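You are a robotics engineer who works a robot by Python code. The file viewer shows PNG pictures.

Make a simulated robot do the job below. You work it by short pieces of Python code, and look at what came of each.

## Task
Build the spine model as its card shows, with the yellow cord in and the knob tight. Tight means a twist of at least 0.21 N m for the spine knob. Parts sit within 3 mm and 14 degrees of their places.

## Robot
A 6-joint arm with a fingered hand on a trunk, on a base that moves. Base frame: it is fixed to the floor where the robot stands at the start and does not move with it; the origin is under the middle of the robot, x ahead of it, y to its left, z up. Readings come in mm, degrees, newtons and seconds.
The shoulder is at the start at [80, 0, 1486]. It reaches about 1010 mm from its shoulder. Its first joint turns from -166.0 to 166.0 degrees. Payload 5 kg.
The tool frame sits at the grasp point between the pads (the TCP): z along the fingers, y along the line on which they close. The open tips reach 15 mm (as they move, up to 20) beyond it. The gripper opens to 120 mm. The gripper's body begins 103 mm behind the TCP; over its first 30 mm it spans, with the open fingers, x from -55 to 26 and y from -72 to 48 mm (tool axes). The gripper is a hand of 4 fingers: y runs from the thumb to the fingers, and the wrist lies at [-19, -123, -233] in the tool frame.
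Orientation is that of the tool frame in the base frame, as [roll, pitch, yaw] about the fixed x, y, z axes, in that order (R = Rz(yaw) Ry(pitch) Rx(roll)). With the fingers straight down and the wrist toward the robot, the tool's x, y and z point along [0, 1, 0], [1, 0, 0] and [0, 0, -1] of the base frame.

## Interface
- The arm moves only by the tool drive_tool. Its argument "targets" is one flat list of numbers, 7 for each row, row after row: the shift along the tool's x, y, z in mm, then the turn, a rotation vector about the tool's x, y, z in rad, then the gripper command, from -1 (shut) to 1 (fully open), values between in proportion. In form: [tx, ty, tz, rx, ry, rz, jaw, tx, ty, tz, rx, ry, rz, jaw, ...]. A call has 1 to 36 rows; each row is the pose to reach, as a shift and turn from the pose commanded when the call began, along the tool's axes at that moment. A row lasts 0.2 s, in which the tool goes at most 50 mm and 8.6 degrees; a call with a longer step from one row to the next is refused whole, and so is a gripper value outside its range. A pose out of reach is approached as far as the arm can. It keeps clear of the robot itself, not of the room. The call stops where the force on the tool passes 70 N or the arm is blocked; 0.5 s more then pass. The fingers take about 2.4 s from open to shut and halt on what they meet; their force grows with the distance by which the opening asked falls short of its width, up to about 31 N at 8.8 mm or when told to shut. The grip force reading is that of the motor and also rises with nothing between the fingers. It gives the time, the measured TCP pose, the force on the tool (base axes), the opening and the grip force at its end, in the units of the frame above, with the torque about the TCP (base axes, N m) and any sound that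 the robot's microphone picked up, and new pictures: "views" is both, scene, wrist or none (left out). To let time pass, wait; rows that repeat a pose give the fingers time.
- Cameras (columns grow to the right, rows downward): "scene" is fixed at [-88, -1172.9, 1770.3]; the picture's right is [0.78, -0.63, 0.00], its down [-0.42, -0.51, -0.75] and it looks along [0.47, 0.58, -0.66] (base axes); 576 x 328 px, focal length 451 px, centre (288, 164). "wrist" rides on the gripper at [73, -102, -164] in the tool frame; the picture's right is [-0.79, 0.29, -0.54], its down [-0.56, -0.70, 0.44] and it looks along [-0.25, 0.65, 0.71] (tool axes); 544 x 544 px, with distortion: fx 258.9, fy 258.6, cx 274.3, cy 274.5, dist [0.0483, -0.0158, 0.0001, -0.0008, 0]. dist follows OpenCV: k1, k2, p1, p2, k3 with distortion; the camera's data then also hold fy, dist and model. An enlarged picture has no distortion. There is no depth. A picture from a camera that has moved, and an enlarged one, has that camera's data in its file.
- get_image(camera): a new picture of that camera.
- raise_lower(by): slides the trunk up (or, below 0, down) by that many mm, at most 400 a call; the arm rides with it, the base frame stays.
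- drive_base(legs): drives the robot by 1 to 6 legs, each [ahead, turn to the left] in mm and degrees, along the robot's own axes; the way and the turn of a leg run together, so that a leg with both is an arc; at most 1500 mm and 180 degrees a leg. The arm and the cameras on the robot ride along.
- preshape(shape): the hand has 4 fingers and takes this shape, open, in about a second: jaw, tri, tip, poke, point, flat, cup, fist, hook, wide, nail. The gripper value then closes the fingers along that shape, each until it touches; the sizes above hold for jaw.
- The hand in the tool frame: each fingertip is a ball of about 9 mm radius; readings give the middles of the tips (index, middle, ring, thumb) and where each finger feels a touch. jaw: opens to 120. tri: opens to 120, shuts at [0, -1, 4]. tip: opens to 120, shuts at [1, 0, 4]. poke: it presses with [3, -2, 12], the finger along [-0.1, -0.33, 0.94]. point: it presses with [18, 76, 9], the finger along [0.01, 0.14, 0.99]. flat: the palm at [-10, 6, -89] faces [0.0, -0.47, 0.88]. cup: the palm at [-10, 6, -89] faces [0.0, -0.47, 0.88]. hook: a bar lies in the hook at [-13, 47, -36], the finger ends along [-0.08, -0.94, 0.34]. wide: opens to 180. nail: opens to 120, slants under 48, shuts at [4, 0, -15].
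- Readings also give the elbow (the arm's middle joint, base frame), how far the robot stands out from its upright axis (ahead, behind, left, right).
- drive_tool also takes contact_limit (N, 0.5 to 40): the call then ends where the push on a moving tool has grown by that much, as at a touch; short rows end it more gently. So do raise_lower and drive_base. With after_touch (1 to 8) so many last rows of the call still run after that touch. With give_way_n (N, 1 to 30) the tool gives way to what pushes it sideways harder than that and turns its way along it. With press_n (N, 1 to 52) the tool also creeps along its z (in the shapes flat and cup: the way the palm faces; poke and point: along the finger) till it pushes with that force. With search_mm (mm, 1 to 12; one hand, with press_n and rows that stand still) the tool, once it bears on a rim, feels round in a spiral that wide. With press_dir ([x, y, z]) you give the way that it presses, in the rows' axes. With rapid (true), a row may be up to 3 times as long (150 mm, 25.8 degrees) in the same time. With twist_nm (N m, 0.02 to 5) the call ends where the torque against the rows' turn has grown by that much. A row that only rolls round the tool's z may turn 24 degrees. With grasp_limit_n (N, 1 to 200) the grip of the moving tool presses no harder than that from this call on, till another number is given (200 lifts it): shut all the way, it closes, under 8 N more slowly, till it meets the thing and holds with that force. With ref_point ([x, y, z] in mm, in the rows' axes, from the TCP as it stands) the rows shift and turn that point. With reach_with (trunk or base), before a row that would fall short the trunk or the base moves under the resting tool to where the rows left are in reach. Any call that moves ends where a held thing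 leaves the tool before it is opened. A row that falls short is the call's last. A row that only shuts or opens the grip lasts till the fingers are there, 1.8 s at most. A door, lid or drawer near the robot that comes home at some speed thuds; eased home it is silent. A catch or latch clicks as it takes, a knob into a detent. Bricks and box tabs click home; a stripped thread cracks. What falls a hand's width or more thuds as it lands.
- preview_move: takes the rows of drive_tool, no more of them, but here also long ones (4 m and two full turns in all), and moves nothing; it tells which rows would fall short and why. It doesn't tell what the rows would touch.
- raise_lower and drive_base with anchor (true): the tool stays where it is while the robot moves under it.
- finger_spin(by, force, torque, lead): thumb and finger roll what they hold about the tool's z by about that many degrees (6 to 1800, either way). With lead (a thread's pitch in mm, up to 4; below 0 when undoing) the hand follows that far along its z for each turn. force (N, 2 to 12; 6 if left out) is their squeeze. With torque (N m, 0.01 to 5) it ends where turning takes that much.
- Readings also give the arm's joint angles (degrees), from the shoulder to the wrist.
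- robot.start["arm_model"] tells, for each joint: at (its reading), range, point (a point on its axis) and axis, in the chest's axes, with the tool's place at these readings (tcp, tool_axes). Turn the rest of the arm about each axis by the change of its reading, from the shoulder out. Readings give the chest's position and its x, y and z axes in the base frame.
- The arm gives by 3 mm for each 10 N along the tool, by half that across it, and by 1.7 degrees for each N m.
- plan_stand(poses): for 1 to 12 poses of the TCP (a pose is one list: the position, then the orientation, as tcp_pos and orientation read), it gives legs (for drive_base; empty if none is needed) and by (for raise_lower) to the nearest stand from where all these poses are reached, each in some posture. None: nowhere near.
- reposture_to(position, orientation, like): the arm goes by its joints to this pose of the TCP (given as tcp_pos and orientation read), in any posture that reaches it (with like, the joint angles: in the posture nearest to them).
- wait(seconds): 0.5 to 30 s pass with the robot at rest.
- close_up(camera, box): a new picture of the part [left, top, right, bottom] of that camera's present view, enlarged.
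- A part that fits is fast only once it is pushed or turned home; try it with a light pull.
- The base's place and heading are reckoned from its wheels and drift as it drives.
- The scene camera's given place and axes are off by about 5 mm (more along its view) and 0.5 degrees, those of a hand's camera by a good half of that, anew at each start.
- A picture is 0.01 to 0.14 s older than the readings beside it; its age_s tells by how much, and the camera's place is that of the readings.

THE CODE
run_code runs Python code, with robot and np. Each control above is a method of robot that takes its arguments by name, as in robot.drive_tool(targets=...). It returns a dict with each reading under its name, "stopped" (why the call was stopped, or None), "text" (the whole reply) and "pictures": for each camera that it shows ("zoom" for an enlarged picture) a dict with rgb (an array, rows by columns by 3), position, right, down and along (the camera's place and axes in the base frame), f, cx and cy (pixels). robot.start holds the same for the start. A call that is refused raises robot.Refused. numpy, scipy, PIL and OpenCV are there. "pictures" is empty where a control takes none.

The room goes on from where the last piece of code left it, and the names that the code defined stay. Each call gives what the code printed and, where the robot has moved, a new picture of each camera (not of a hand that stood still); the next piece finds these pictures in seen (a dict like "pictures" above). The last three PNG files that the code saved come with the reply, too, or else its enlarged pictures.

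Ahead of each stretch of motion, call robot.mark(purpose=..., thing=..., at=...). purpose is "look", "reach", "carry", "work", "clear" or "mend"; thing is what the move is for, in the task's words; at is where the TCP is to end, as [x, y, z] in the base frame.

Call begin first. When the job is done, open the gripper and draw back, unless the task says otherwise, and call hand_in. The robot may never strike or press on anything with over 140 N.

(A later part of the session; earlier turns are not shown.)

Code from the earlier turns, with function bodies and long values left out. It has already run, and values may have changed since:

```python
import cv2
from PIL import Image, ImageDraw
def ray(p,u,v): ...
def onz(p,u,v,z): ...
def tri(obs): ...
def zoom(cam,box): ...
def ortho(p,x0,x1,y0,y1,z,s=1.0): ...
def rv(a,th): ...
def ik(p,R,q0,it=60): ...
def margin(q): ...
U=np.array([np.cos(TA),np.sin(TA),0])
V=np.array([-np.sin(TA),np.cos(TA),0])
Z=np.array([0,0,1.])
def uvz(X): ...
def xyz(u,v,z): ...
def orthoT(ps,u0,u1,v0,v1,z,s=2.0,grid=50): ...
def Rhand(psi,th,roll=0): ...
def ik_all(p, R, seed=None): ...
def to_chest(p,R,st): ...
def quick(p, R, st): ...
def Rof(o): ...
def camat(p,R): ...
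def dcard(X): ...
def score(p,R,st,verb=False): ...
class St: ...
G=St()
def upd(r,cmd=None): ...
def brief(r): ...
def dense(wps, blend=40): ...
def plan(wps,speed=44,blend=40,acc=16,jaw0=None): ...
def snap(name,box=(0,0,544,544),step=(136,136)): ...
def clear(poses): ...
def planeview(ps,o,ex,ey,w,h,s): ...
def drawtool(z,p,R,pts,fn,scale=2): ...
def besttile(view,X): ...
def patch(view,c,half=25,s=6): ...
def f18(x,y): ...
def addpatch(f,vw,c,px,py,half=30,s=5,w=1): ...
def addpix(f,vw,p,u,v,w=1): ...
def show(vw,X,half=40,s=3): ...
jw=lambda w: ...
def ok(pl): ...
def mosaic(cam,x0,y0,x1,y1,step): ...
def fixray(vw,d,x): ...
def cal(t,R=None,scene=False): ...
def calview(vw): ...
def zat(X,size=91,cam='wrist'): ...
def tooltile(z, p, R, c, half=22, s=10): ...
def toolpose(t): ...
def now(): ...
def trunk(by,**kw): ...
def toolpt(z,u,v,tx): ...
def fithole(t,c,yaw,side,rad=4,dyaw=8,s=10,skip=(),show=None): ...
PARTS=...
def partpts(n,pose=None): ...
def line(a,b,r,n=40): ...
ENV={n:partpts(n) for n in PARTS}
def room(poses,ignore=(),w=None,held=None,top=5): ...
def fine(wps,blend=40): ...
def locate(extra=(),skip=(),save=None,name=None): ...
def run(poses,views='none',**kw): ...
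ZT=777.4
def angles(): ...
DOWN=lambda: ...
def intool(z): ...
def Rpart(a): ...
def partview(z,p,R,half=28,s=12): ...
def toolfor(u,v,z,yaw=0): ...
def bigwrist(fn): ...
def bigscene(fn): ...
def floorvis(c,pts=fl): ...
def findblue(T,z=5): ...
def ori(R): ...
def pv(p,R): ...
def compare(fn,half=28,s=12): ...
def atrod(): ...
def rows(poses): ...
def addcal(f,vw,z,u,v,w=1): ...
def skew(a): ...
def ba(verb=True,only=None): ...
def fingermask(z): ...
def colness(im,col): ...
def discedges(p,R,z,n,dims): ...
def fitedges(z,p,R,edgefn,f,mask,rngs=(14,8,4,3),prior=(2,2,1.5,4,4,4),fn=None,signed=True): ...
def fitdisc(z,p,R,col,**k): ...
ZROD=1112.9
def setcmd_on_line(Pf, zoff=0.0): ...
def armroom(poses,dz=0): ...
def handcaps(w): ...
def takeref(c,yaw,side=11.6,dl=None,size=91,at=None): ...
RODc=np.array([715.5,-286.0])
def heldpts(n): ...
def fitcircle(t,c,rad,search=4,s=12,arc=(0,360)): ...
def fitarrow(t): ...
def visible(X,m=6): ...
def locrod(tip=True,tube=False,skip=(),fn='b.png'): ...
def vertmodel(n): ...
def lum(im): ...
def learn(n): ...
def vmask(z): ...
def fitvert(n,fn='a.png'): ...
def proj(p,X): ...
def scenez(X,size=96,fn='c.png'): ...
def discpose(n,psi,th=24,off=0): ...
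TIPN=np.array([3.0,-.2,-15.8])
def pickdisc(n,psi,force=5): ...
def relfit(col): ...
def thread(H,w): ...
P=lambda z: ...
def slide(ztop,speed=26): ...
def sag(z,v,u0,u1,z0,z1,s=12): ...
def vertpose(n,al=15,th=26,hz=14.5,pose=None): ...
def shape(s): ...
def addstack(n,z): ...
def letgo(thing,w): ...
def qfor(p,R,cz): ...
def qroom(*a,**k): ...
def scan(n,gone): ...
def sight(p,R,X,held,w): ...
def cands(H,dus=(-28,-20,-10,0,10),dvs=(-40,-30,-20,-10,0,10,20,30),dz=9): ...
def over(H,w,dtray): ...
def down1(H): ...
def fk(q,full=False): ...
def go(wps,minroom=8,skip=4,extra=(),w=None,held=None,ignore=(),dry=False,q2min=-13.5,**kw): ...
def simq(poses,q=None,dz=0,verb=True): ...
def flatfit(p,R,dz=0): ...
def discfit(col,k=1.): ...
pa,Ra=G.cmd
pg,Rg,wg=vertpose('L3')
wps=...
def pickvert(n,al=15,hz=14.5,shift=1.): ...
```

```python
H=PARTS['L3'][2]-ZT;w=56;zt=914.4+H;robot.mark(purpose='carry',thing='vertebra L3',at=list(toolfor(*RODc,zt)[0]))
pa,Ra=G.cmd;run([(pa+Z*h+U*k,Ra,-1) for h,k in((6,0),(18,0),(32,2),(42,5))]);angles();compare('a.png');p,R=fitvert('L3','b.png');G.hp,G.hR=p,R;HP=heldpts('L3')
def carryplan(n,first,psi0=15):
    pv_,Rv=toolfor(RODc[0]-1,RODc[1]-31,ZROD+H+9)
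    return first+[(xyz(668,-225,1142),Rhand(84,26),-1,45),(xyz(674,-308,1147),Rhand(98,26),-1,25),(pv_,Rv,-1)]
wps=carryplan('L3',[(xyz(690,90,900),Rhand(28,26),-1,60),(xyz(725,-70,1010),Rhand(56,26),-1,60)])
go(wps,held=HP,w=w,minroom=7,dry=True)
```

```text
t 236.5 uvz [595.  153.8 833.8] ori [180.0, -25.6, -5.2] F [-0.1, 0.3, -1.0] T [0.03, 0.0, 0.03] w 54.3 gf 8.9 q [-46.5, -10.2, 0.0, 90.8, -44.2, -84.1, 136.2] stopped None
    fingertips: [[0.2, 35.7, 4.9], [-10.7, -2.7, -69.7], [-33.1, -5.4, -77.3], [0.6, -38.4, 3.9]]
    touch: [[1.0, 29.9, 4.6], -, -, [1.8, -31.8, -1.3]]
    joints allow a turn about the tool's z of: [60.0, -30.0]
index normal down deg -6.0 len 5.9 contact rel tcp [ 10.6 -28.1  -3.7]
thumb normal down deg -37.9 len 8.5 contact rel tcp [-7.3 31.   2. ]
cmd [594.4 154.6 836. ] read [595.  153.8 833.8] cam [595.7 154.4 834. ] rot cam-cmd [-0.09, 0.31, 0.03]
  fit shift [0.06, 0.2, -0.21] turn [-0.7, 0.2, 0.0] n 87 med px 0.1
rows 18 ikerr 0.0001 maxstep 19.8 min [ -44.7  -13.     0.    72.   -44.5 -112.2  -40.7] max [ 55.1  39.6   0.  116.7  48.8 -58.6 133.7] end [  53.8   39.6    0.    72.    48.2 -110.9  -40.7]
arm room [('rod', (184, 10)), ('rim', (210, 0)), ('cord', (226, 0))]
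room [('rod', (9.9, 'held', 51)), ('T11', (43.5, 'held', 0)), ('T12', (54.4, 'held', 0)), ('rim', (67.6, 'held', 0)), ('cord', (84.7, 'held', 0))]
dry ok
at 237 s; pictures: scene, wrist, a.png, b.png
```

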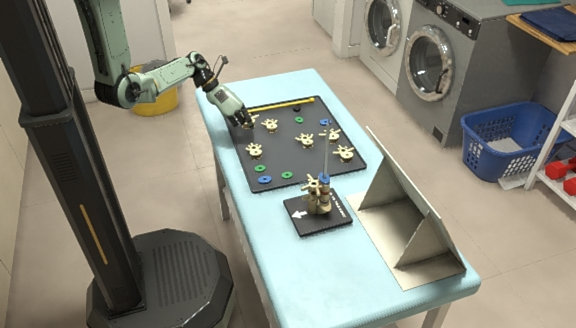

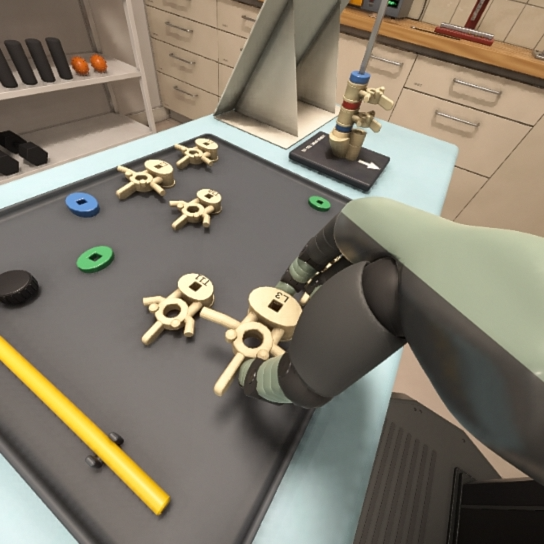

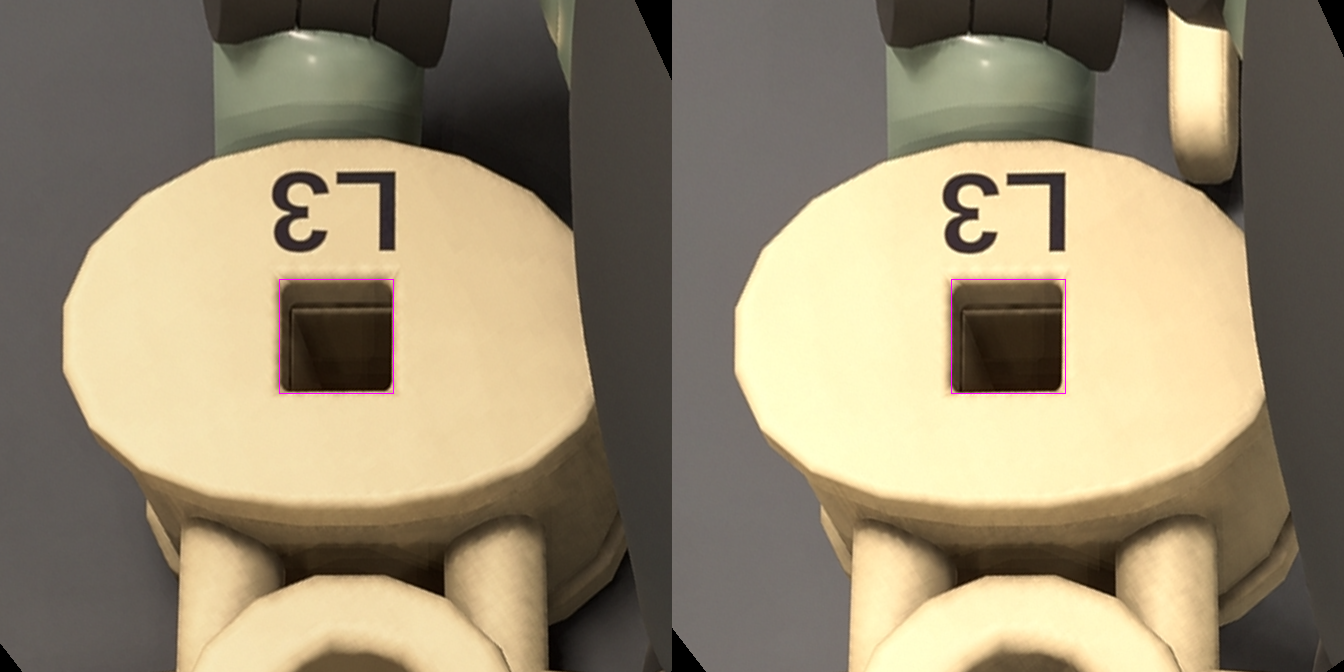

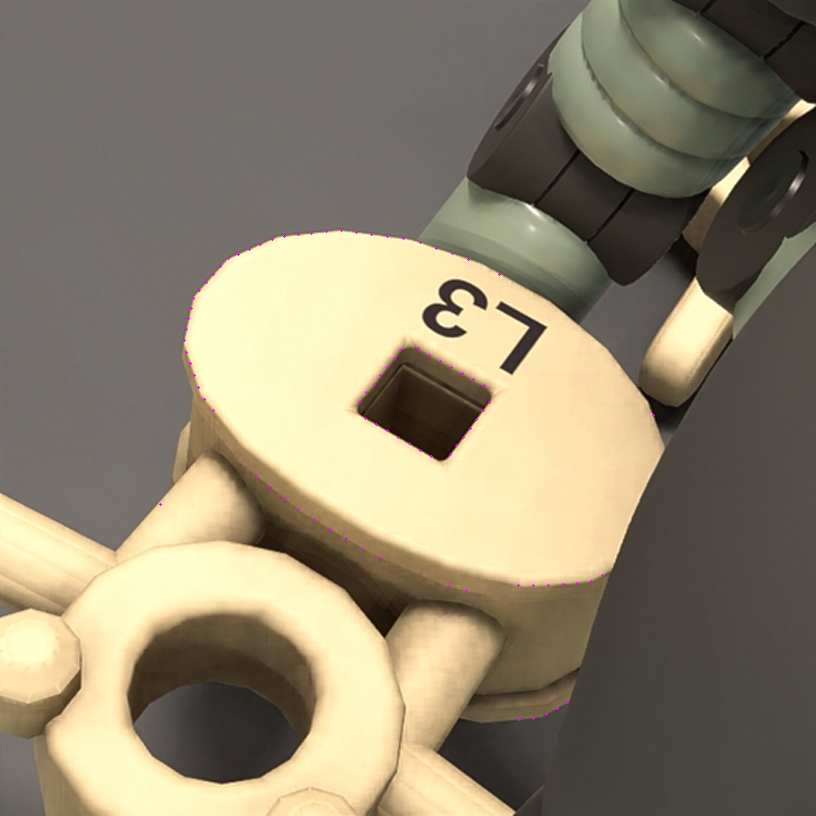

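```python
wps=carryplan('L3',[(xyz(700,95,900),Rhand(28,26),-1,60),(xyz(735,-70,1015),Rhand(56,26),-1,60)])
if go(wps,held=HP,w=w,minroom=7): atrod();G.hp,G.hR=fitvert('L3');locrod(fn='c.png')
```

```text
rows 18 ikerr 0.0001 maxstep 19.2 min [ -44.7  -11.5    0.    72.   -44.5 -112.2  -40.7] max [ 55.1  39.6   0.  116.2  48.8 -59.2 133.7] end [  53.8   39.6    0.    72.    48.2 -110.9  -40.7]
arm room [('rod', (182, 10)), ('rim', (210, 0)), ('cord', (225, 0))]
room [('rod', (9.9, 'held', 52)), ('T11', (42.0, 'held', 0)), ('T12', (55.3, 'held', 0)), ('rim', (67.8, 'held', 0)), ('cord', (82.6, 'held', 0))]
t 240.7 uvz [ 701.9 -324.8 1139. ] ori [179.8, -26.3, 83.6] F [0.0, 0.3, -0.7] T [0.02, 0.01, -0.01] w 54.1 gf 9.4 q [53.6, 39.5, 0.0, 72.3, 47.8, -110.8, -40.4] stopped None
    fingertips: [[-0.1, 35.1, 4.2], [-10.7, -2.7, -69.7], [-33.1, -5.4, -77.3], [0.6, -38.4, 3.9]]
    touch: [[1.1, 28.8, 5.3], -, -, [1.2, -32.2, -1.0]]
    joints allow a turn about the tool's z of: [70.0, -20.0]
index normal down deg 4.2 len 6.5 contact rel tcp [27.2 10.1 -4.2]
thumb normal down deg -36.2 len 7.9 contact rel tcp [-31.4  -7.1   1.3]
cmd [ 701.3 -323.8 1138.6] read [ 701.9 -324.8 1139. ] cam [ 702.1 -325.  1139.4] rot cam-cmd [-0.16, 0.21, -0.24]
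pred tip px [374.6 557.2]
  fit shift [-0.04, 0.73, -0.8] turn [-2.0, 0.6, 0.1] n 78 med px 0.2
cmd [ 701.3 -323.8 1138.6] read [ 701.9 -324.8 1139. ] cam [ 702.1 -325.  1139.4] rot cam-cmd [-0.16, 0.21, -0.24]
delta [ 0.1 -1.6 -1.3] world tool [ 702.2 -326.5 1138. ] minus cmd [ 0.9 -2.7 -0.6] [('L2', 0.31, np.float64(-90.1)), ('L1', 0.39, np.float64(-90.0)), ('T12', 0.42, np.float64(-90.5)), ('T11', 0.29, np.float64(-91.7)), ('T10', 0.17, np.float64(-90.9)), ('b0', 0.22, np.float64(89.8)), ('b2', 0.62, np.float64(82.6)), ('g0', 0.22, np.float64(89.3)), ('g1', 0.29, np.float64(88.8)), ('g2', 0.44, np.float64(8.3))]
ROD delta [ 0.5 -0.5 -2.1] world tool [ 702.5 -325.4 1137.3] minus cmd [ 1.2 -1.6 -1.3] [('L2', 0.39), ('L1', 0.37), ('T12', 0.18), ('T11', 0.32), ('T10', 0.38), ('b0', 0.97), ('b2', 0.68), ('g0', 0.85), ('g1', 0.98), ('g2', 0.67), ('arrow', 0.81), ('tip', 0.15)]
at 241 s; pictures: scene, wrist, b.png, a.png, c.png
```

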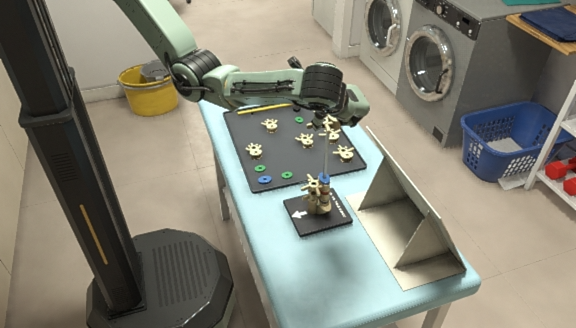

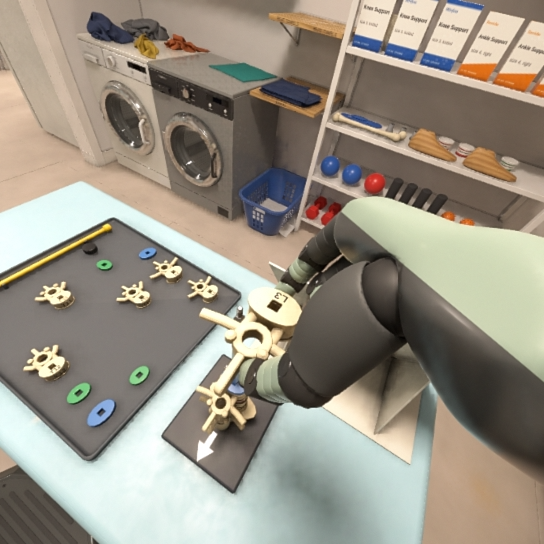

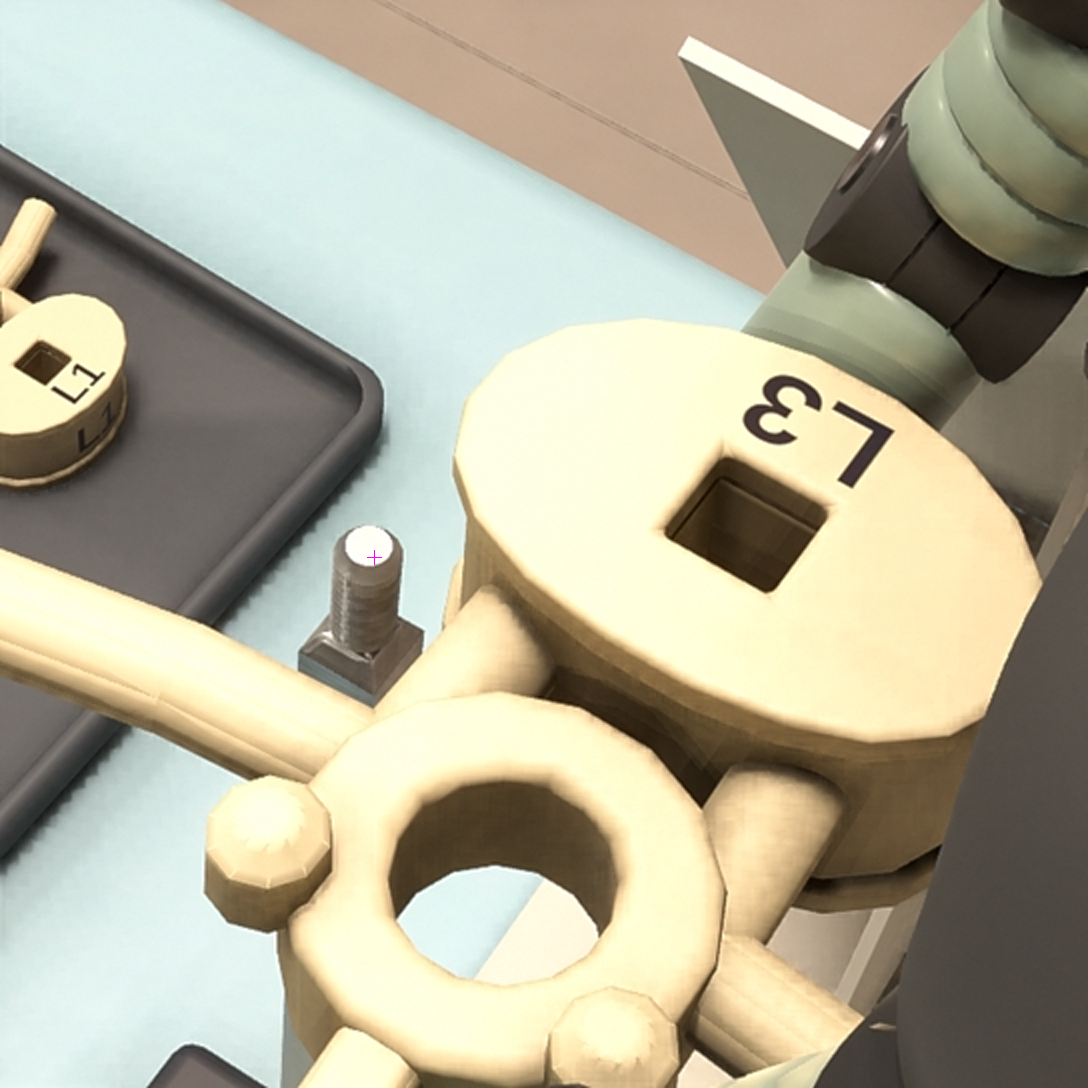

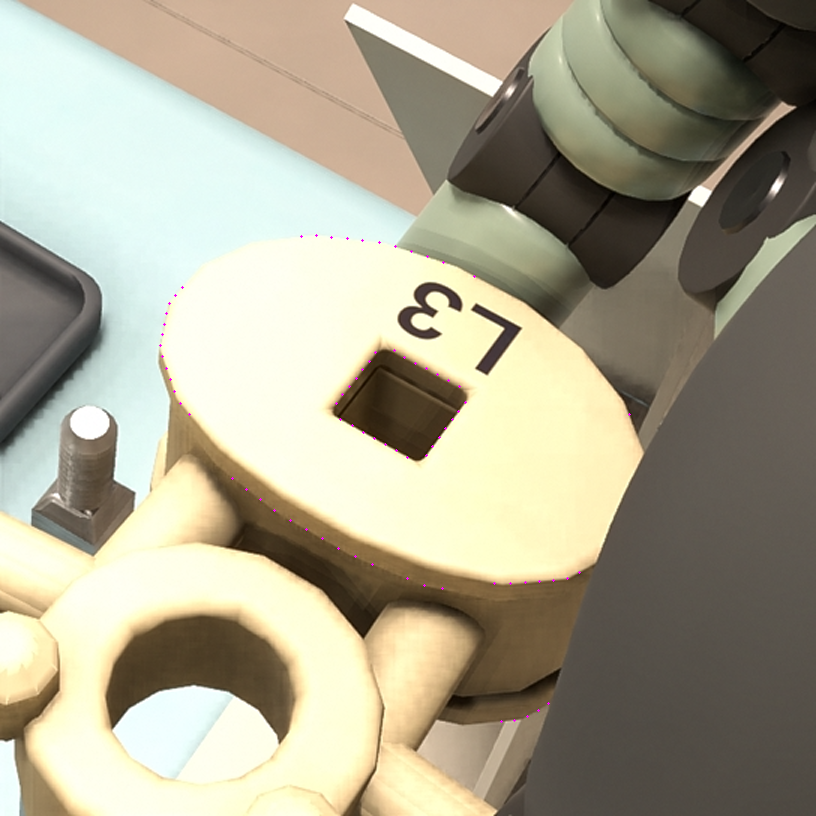

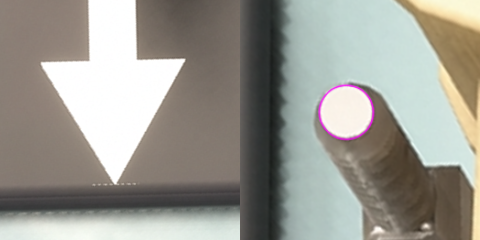

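```python
G.off=np.array([-.7,.8])
e=over(H,w,xyz(.3,.8,-.6)-xyz(0,0,0))
if e is not False and np.hypot(*e[:2])<2.0:
    G.off=G.off+np.array([-.2,.7])-.4*e[:2]
    if down1(H): p,R=fitvert('L3','b.png');locrod(tip=True,fn='c.png');print('ideal',uvz(toolfor(*RODc,1088)[0]))
```

```text
tilt of hand 27.6
room [('rod', (8.2, 'index', 1))]
t 242.0 uvz [ 700.2 -291.9 1135.7] ori [178.9, -27.4, 83.8] F [0.6, -0.2, -0.5] T [0.03, -0.01, -0.01] w 54.1 gf 9.3 q [52.2, 35.6, 0.0, 78.4, 49.5, -111.3, -36.8] stopped None
    fingertips: [[-0.1, 35.1, 4.2], [-10.7, -2.7, -69.7], [-33.1, -5.4, -77.3], [0.6, -38.4, 3.9]]
    touch: [[0.8, 29.3, 4.9], -, -, [0.5, -31.9, -1.5]]
    joints allow a turn about the tool's z of: [70.0, -20.0]
cmd [ 701.7 -292.4 1133.4] read [ 700.2 -291.9 1135.7] cam [ 702.3 -291.8 1135.4] rot cam-cmd [-0.36, 0.11, -0.13]
delta [-0.9 -1.2  0.1] world tool [ 701.3 -293.  1135.5] minus cmd [-0.4 -0.6  2.1] [('L2', 0.2, np.float64(-90.1)), ('L1', 0.18, np.float64(-90.0)), ('T12', 0.52, np.float64(-90.0)), ('T11', 0.46, np.float64(-91.2)), ('T10', 0.19, np.float64(-90.4)), ('b0', 0.3, np.float64(89.8)), ('b2', 0.59, np.float64(81.7)), ('g0', 0.23, np.float64(89.1)), ('g1', 0.39, np.float64(90.0)), ('g2', 0.22, np.float64(9.3))]
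hole bottom minus tip [-0.8  0.8  4.9] part rot [-0.4  0.1 -0.1]
t 244.5 uvz [ 701.3 -291.4 1082.8] ori [178.9, -27.3, 83.9] F [1.6, -2.1, 1.4] T [-0.03, -0.05, -0.02] w 53.7 gf 9.6 q [52.2, 33.5, 0.0, 72.9, 47.7, -106.3, -42.7] stopped None
    fingertips: [[0.2, 36.0, 4.7], [-10.7, -2.7, -69.7], [-33.1, -5.4, -77.3], [0.6, -38.4, 3.9]]
    touch: [[0.0, 30.6, 5.8], -, -, [1.0, -31.4, -0.7]]
    joints allow a turn about the tool's z of: [90.0, -50.0]
index normal down deg 12.2 len 5.5 contact rel tcp [29.2  9.8 -4.6]
thumb normal down deg -31.6 len 8.4 contact rel tcp [-30.7  -6.9   0.5]
cmd [ 701.8 -292.  1080.1] read [ 701.3 -291.4 1082.8] cam [ 701.6 -290.1 1083.2] rot cam-cmd [-0.16, 0.13, -0.25]
  fit shift [0.46, 0.45, -0.8] turn [-1.6, 0.5, 0.6] n 87 med px 0.24
cmd [ 701.8 -292.  1080.1] read [ 701.3 -291.4 1082.8] cam [ 701.6 -290.1 1083.2] rot cam-cmd [-0.16, 0.13, -0.25]
delta [ 0.3 -2.6 -0.7] world tool [ 701.9 -292.8 1082.5] minus cmd [ 0.1 -0.8  2.4] [('L2', 0.48, np.float64(-90.4)), ('L1', 0.63, np.float64(-90.0)), ('T12', 0.23, np.float64(-90.4)), ('T11', 0.16, np.float64(-91.7)), ('T10', 0.14, np.float64(-90.5)), ('b0', 0.53, np.float64(89.3)), ('b2', 0.8, np.float64(80.6)), ('g0', 0.36, np.float64(89.2)), ('g1', 0.45, np.float64(90.0)), ('g2', 0.31, np.float64(9.2))]
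ROD delta [ 0.4 -2.1 -1.1] world tool [ 702.  -292.2 1082.1] minus cmd [ 0.2 -0.2  2. ] [('L2', 0.44), ('L1', 0.49), ('T12', 0.05), ('T11', 0.19), ('T10', 0.2), ('b0', 0.87), ('b2', 0.6), ('g0', 0.66), ('g1', 0.78), ('g2', 0.32), ('arrow', 0.29), ('tip', 0.06)]
ideal [ 702.4 -293.2 1080.1]
at 244 s; pictures: scene, wrist, a.png, b.png, c.png
```

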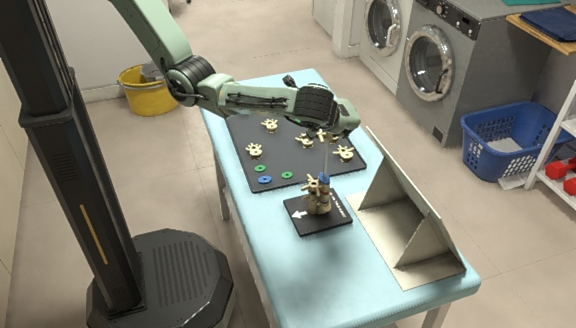

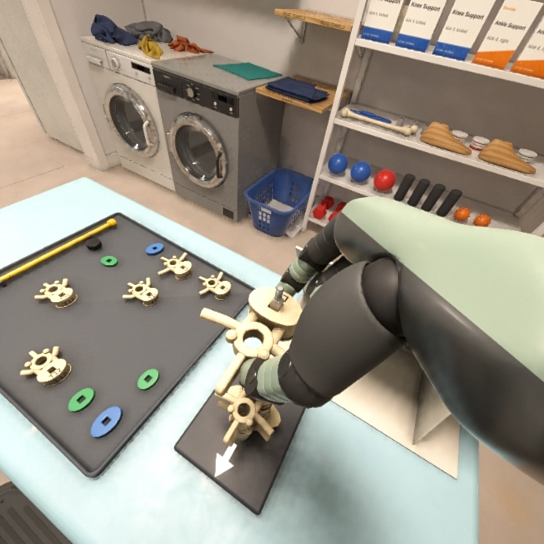

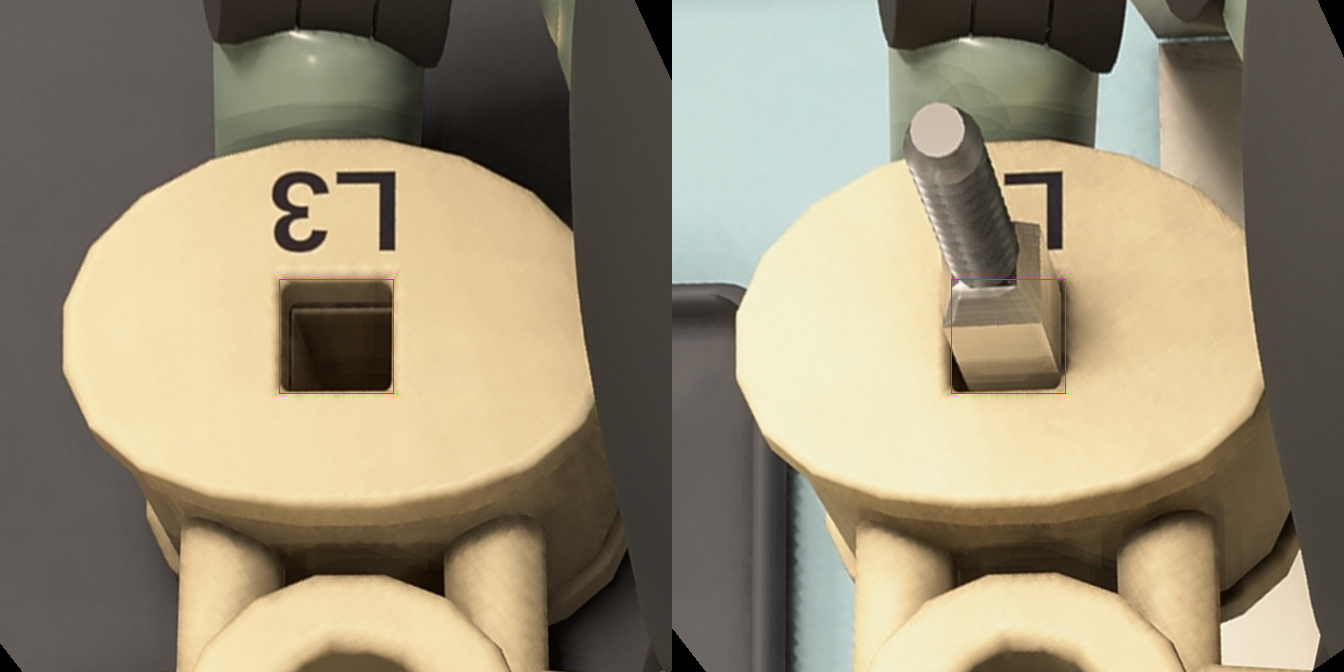

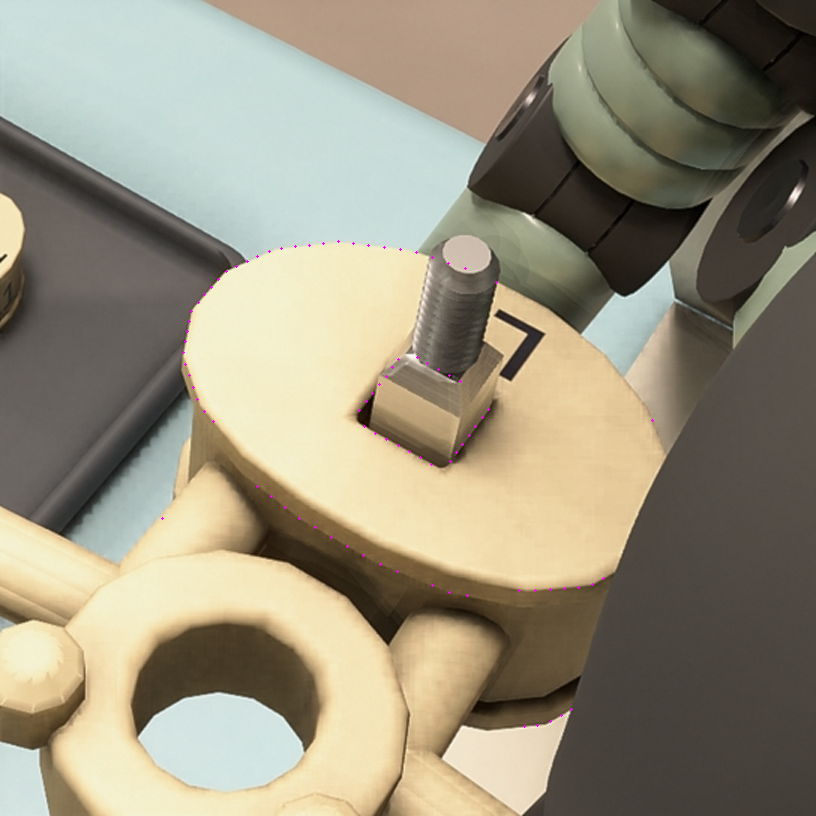

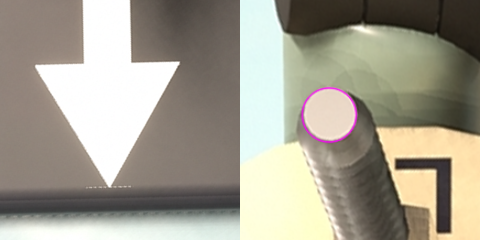

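```python
G.cmd=(G.wp.copy(),G.cmd[1]);G.off=np.array([1.,-.2])
def slide(ztop,speed=26,end=.5):
    pl=plan([P(ztop+7)],speed=speed,acc=8)+[P(ztop+3.5),P(ztop+1.5),P(ztop+end)];Q=simq(pl)
    if Q[:,3].min()<20 or not ok(pl): print('NOT RUN');return False
    run(pl);angles();compare('a.png');print('top',uvz(G.tp+G.tR@G.hp),'aim',ztop);return True
if slide(zt): scenez(xyz(*RODc,zt-25),64)
for psi in(-16,-13,-10,-6):
    pg,Rg=discpose('b0',psi);print(psi,[np.round(qfor(pg+Z*h,Rg,G.cp[2])[[0,1,5,6]],1).tolist() for h in(4,24,60)])
```

```text
rows 11 ikerr 0.0001 maxstep 5.5 min [  52.2   33.3    0.    41.7   45.4 -105.3  -63.2] max [ 52.2  36.6   0.   70.9  47.6 -87.  -44.1] end [ 52.2  36.6   0.   41.7  45.5 -87.  -63.2]
t 247.0 uvz [ 702.  -292.5  931.9] ori [178.8, -27.4, 84.0] F [2.6, -0.9, 1.6] T [0.01, -0.11, -0.03] w 53.9 gf 9.1 q [52.3, 35.7, 0.0, 43.6, 45.3, -87.4, -62.5] stopped None
    fingertips: [[0.2, 36.0, 4.7], [-10.7, -2.7, -69.7], [-33.1, -5.4, -77.3], [0.6, -38.4, 3.9]]
    touch: [[1.3, 29.6, 5.0], -, -, [1.4, -30.6, -0.6]]
    joints allow a turn about the tool's z of: [150.0, -10.0]
index normal down deg -1.1 len 6.5 contact rel tcp [28.  10.4 -3.3]
thumb normal down deg -29.9 len 9.0 contact rel tcp [-30.   -6.3   0.6]
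cmd [ 703.4 -293.4  931.9] read [ 702.  -292.5  931.9] cam [ 701.9 -292.9  933.1] rot cam-cmd [-0.3, 0.04, -0.15]
top [ 715.  -285.7  940.9] aim 939.3
-16 [[-2.2, -10.1, -69.2, 132.7], [-2.2, -11.3, -71.7, 130.0], [-2.2, -13.0, -76.1, 125.6]]
-13 [[-1.4, -11.2, -66.5, 130.1], [-1.4, -12.4, -69.0, 127.4], [-1.4, -14.1, -73.3, 122.9]]
-10 [[-0.5, -12.2, -63.8, 127.4], [-0.5, -13.4, -66.2, 124.7], [-0.5, -15.1, -70.5, 120.1]]
-6 [[0.9, -13.4, -59.9, 123.6], [0.9, -14.6, -62.3, 120.8], [0.9, -16.4, -66.6, 116.1]]
at 247 s; pictures: scene, wrist, a.png, c.png
```

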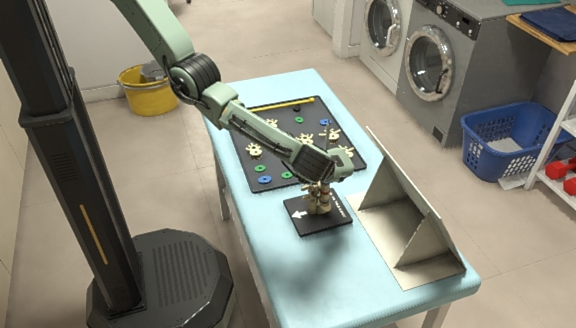

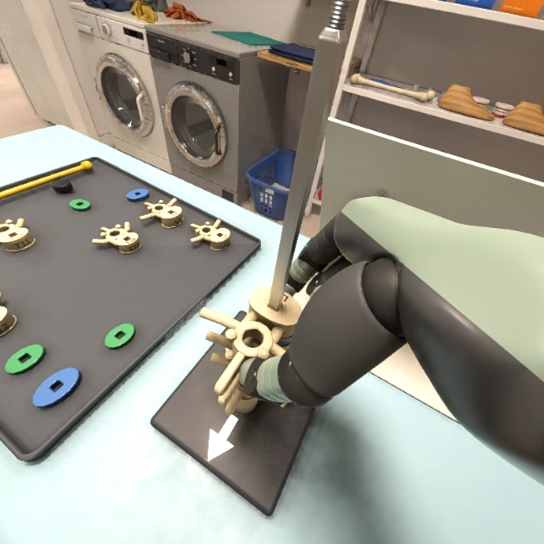

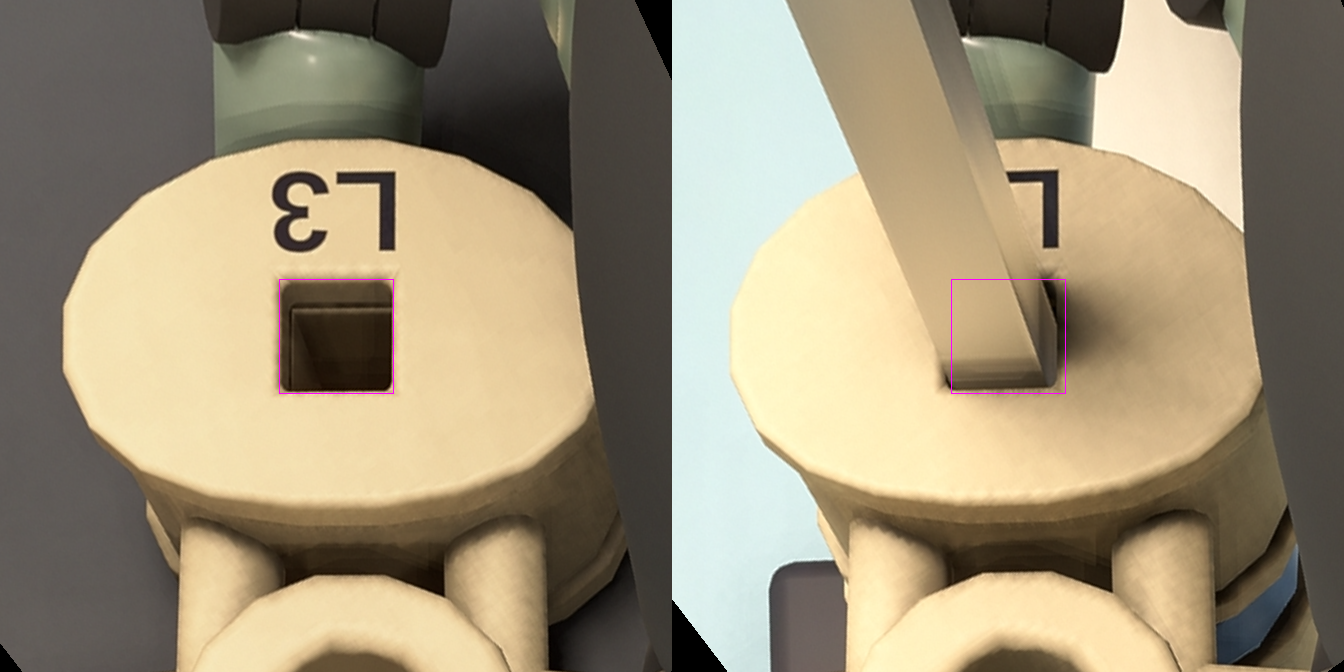

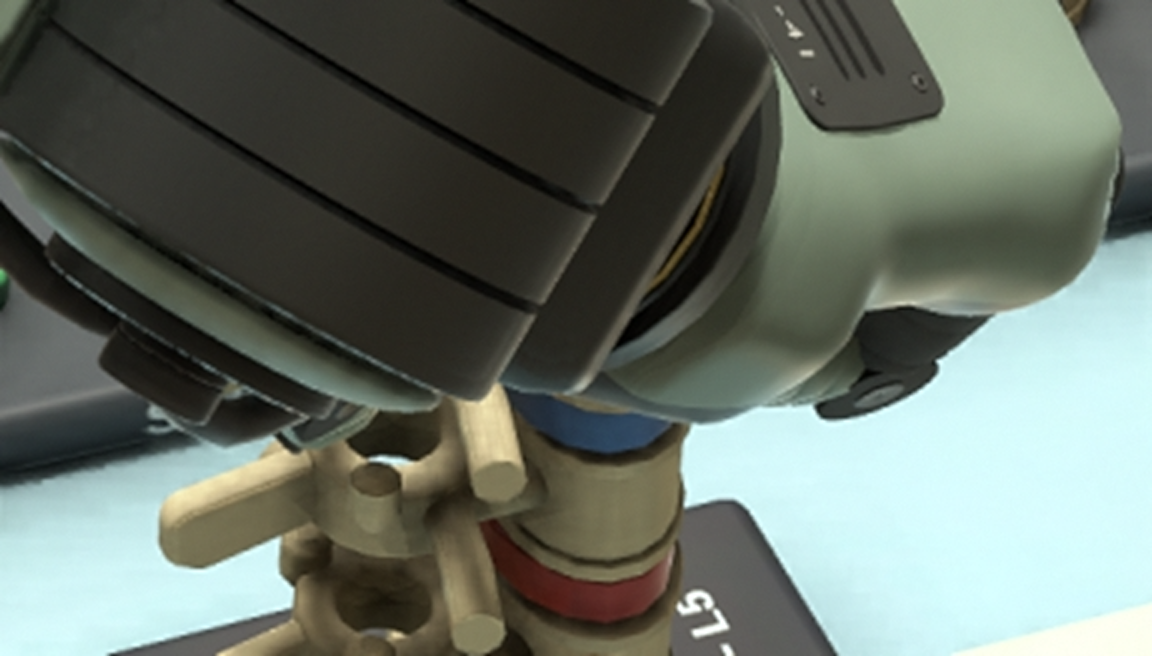

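```python
robot.mark(purpose='clear',thing='vertebra L3',at=list(G.cmd[0]-V*55+Z*30))
shape('nail');addstack('L3',zt);print(G.r['contact_force'],G.r['fingertips'])
pg,Rg=discpose('b0',-11,21);pg=pg+Z*4.5
for w_ in(38,26): room([(pg,Rg,jw(w_))],ignore=('b0',),top=4)
pa,Ra=G.cmd
wps=[(pa-V*52+Z*30-U*10,Rhand(98,26),1,25),(xyz(605,-345,960),Rhand(55,22),jw(95),50),(xyz(585,-270,900),Rhand(5,21),jw(65),50),(xyz(592,-150,835),Rhand(-14,21),jw(42),30),(pg+Z*30-V*6,Rhand(-12,21),jw(40),12),(pg+Z*17,Rg,jw(40))]
go(wps,minroom=5,dry=True)
R_=Rhand(79,21);room([(xyz(*RODc,z)-R_@TIPN,R_,jw(26)) for z in(950,1000)],top=2)
```

```text
[0.1, 0.4, -0.5] [[-0.1, 68.2, 3.0], [-11.3, -3.9, -56.7], [-32.8, -8.3, -66.6], [-0.4, -67.7, 3.2]]
room [('g0', (-0.5, 'thumb', 0)), ('rim', (4.4, 'index', 0)), ('T12', (44.7, 'thumb', 0)), ('g1', (49.4, 'thumb', 0))]
room [('g0', (0.0, 'thumb', 0)), ('rim', (5.1, 'ring', 0)), ('g1', (48.2, 'thumb', 0)), ('T12', (50.5, 'thumb', 0))]
rows 21 ikerr 0.0001 maxstep 20.7 min [ -0.4 -14.1   0.   41.9 -43.7 -88.1 -62.5] max [ 62.3  37.6   0.  105.4  45.2 -53.4 122.4] end [ -0.4 -11.9   0.   86.7 -43.7 -69.4 122.4]
arm room [('rod', (126, 0)), ('T12', (148, 20)), ('rim', (159, 20))]
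room [('b0', (15.6, 'index', 63)), ('g0', (16.2, 'thumb', 63)), ('rim', (18.7, 'index', 63)), ('stack', (28.3, 'index', 0)), ('rod', (36.2, 'index', 0))]
NOT RUN: joint guard [ 37.  38.  36.  30.  24.  19.  15.  10.   6.   2.  -2.  -5.  -8. -10. -12. -14. -14. -13. -12. -12. -12.] [ 42.  43.  49.  60.  69.  77.  84.  90.  95.  99. 101. 104. 105. 105. 105. 103. 100.  95.  92.  89.  87.] [-87. -88. -88. -87. -86. -83. -81. -78. -73. -68. -63. -59. -55. -53. -54. -57. -63. -70. -71. -71. -69.]
room [('stack', (1.8, 'index', 0)), ('rod', (5.8, 'palm', 1))]
at 248 s; pictures: scene, wrist
```

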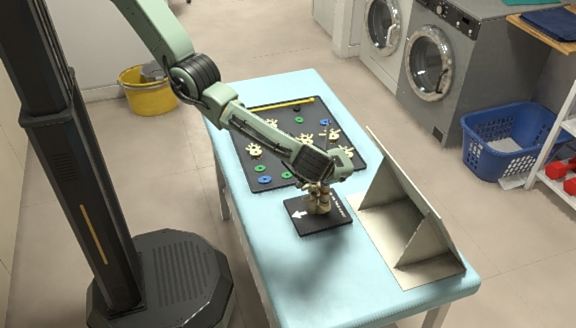

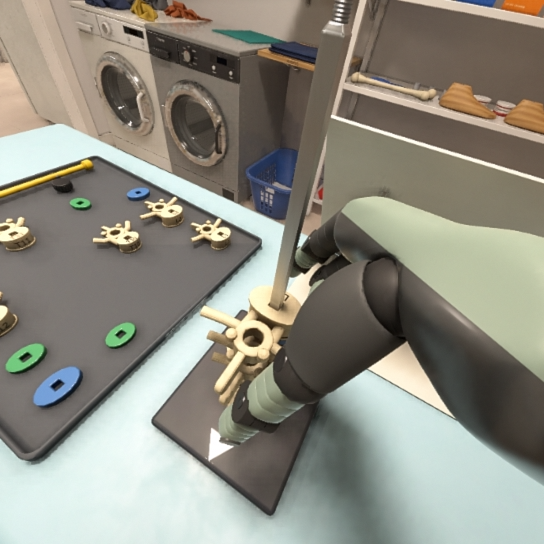

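```python
wps=[(pa-V*52+Z*30-U*10,Rhand(98,26),1,25),(xyz(612,-345,960),Rhand(52,22),jw(95),50),(xyz(602,-270,895),Rhand(2,21),jw(65),50),(xyz(598,-150,830),Rhand(-14,21),jw(44),30),(pg+Z*30-V*6,Rhand(-12,21),jw(42),12),(pg+Z*17,Rg,jw(42))]
robot.mark(purpose='reach',thing='blue disc',at=list(pg))
if go(wps,minroom=5):
    locate(extra=('b0',));T=np.array(G.r['fingertips']);print([uvz(G.wp+G.tR@T[k])-np.array(PARTS['b0'][:3]) for k in(0,3)])
    z=zat(xyz(590,-85,790),170);drawtool(z,G.tp,G.tR,[(2,-(21+10.5)-23,-21,11.5)],'a.png');scenez(xyz(590,-85,790),64);scenez(xyz(*RODc,910),64,'b.png')
```

```text
rows 22 ikerr 0.0001 maxstep 18.1 min [ -0.4 -12.4   0.   41.9 -43.7 -88.  -62.6] max [ 61.2  37.6   0.  103.4  45.3 -53.7 122.4] end [ -0.4 -11.9   0.   86.7 -43.7 -69.4 122.4]
arm room [('rod', (126, 0)), ('T12', (148, 21)), ('rim', (159, 21))]
room [('b0', (16.1, 'index', 64)), ('g0', (16.2, 'thumb', 64)), ('rim', (18.2, 'index', 64)), ('stack', (28.3, 'index', 0)), ('rod', (36.2, 'index', 0))]
t 254.4 uvz [ 589.  -109.   794.5] ori [179.7, -21.0, -31.3] F [0.8, -0.4, -0.1] T [0.06, 0.03, 0.0] w 42.8 gf 0.2 q [-1.0, -12.3, 0.0, 87.0, -44.0, -69.8, 123.0] stopped None
    fingertips: [[3.2, 31.1, -13.7], [-11.2, -3.2, -55.3], [-33.0, -7.6, -65.0], [3.3, -31.5, -15.9]]
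    joints allow a turn about the tool's z of: [90.0, -20.0]
cmd [ 592.7 -108.3  793.8] read [ 589.  -109.   794.5] cam [ 589.  -110.1  794.5] rot cam-cmd [-0.34, 0.18, -0.13]
delta [0.8 1.3 0. ] world tool [ 589.8 -108.8  794.5] minus cmd [-3.  -0.5  0.8] [('b0', 0.16, np.float64(90.1)), ('g0', 3.74, np.float64(78.9)), ('g1', 0.12, np.float64(88.9))]
[array([ -8. , -31.3,  21.3]), array([ 3.4, 30.2, 23. ])]
at 254 s; pictures: scene, wrist, a.png, c.png, b.png
```

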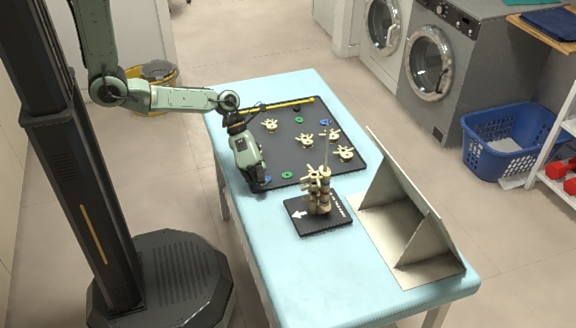

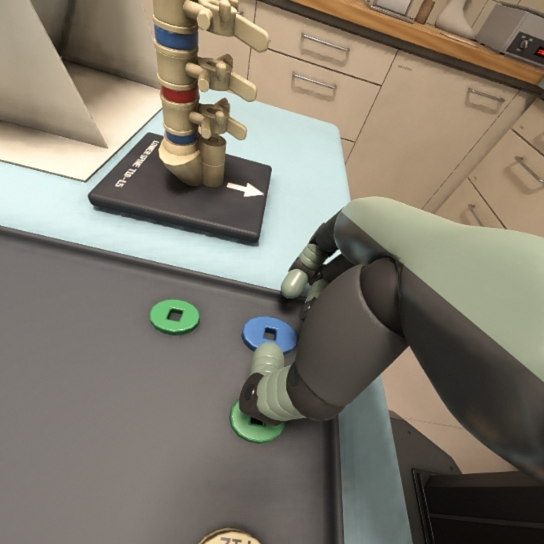

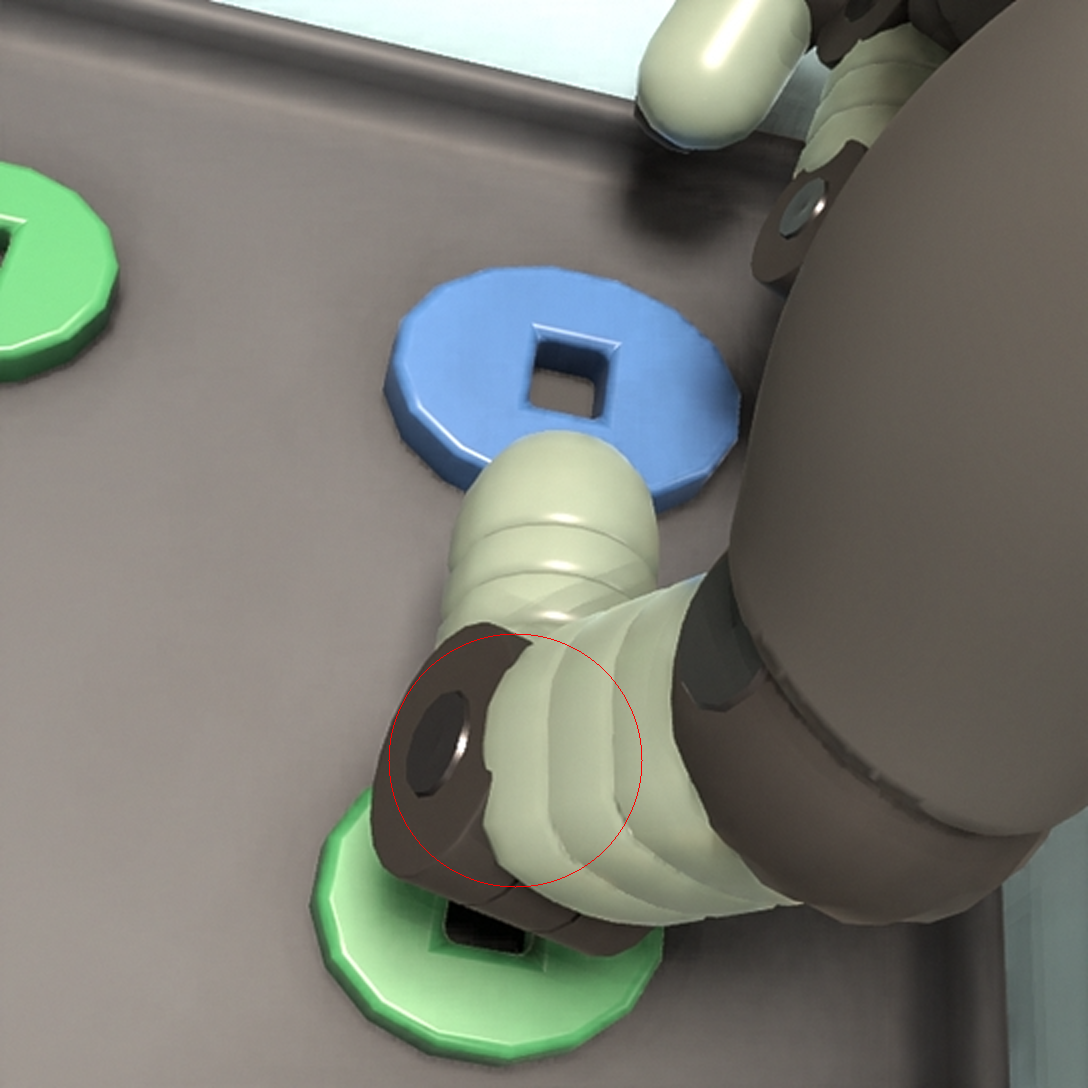

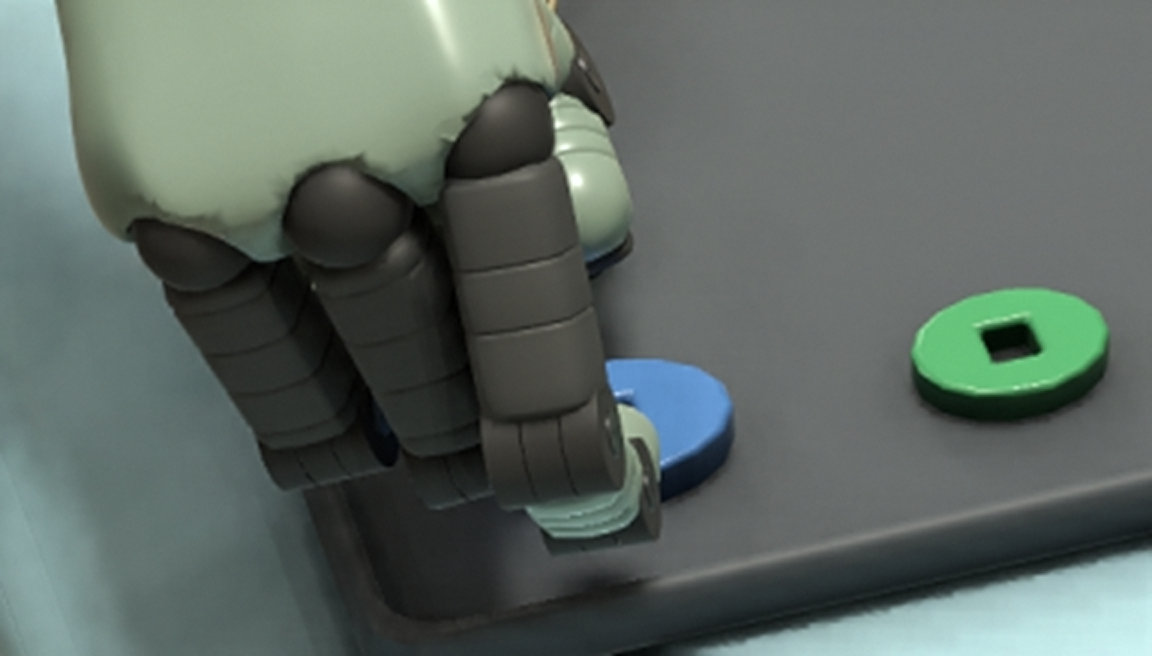

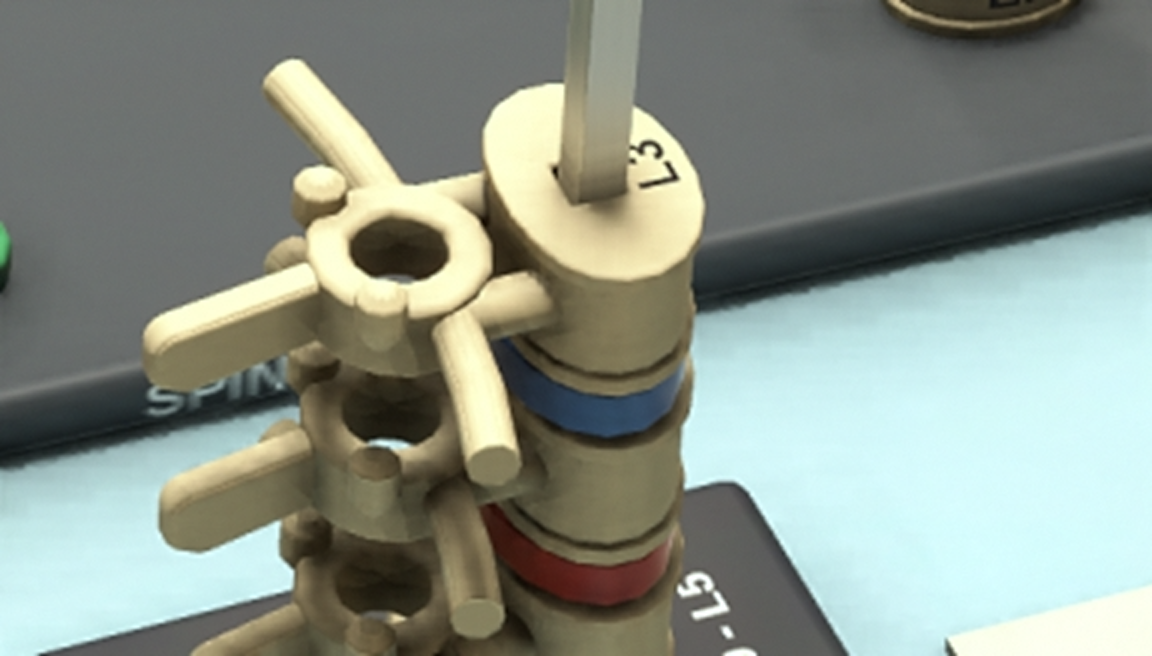

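```python
zt_=intool(z);o,d=ray(zt_,437/2,745/2)
for x in(12,14,16): print(x,o+d*(x-o[0])/d[0])
c0=o+d*(13.5-o[0])/d[0]
im=cv2.resize(z['rgb'],None,fx=2,fy=2,interpolation=cv2.INTER_CUBIC);t=np.linspace(0,2*np.pi,60)
for x,col in((13.5,(255,0,0)),(-8,(0,0,255))):
    X=np.c_[np.full(60,x),c0[1]+11*np.cos(t),c0[2]+11*np.sin(t)];cv2.polylines(im,[(proj(zt_,X)*2).astype(np.int32)],True,col,1)
    Xw=pg+X@Rg.T;print('lowest over tray',Xw[:,2].min()-ZT,uvz(Xw[Xw[:,2].argmin()])-np.array(PARTS['g0'][:3]))
Image.fromarray(im).save('a.png')
```

```text
12 [ 12.  -58.1 -25.9]
14 [ 14.  -59.6 -30.4]
16 [ 16.  -61.  -34.9]
lowest over tray 21.278034094492455 [19.7 -1.4 13.1]
lowest over tray 13.573123179268464 [-0.   2.4  5.4]
at 254 s; pictures: a.png
```

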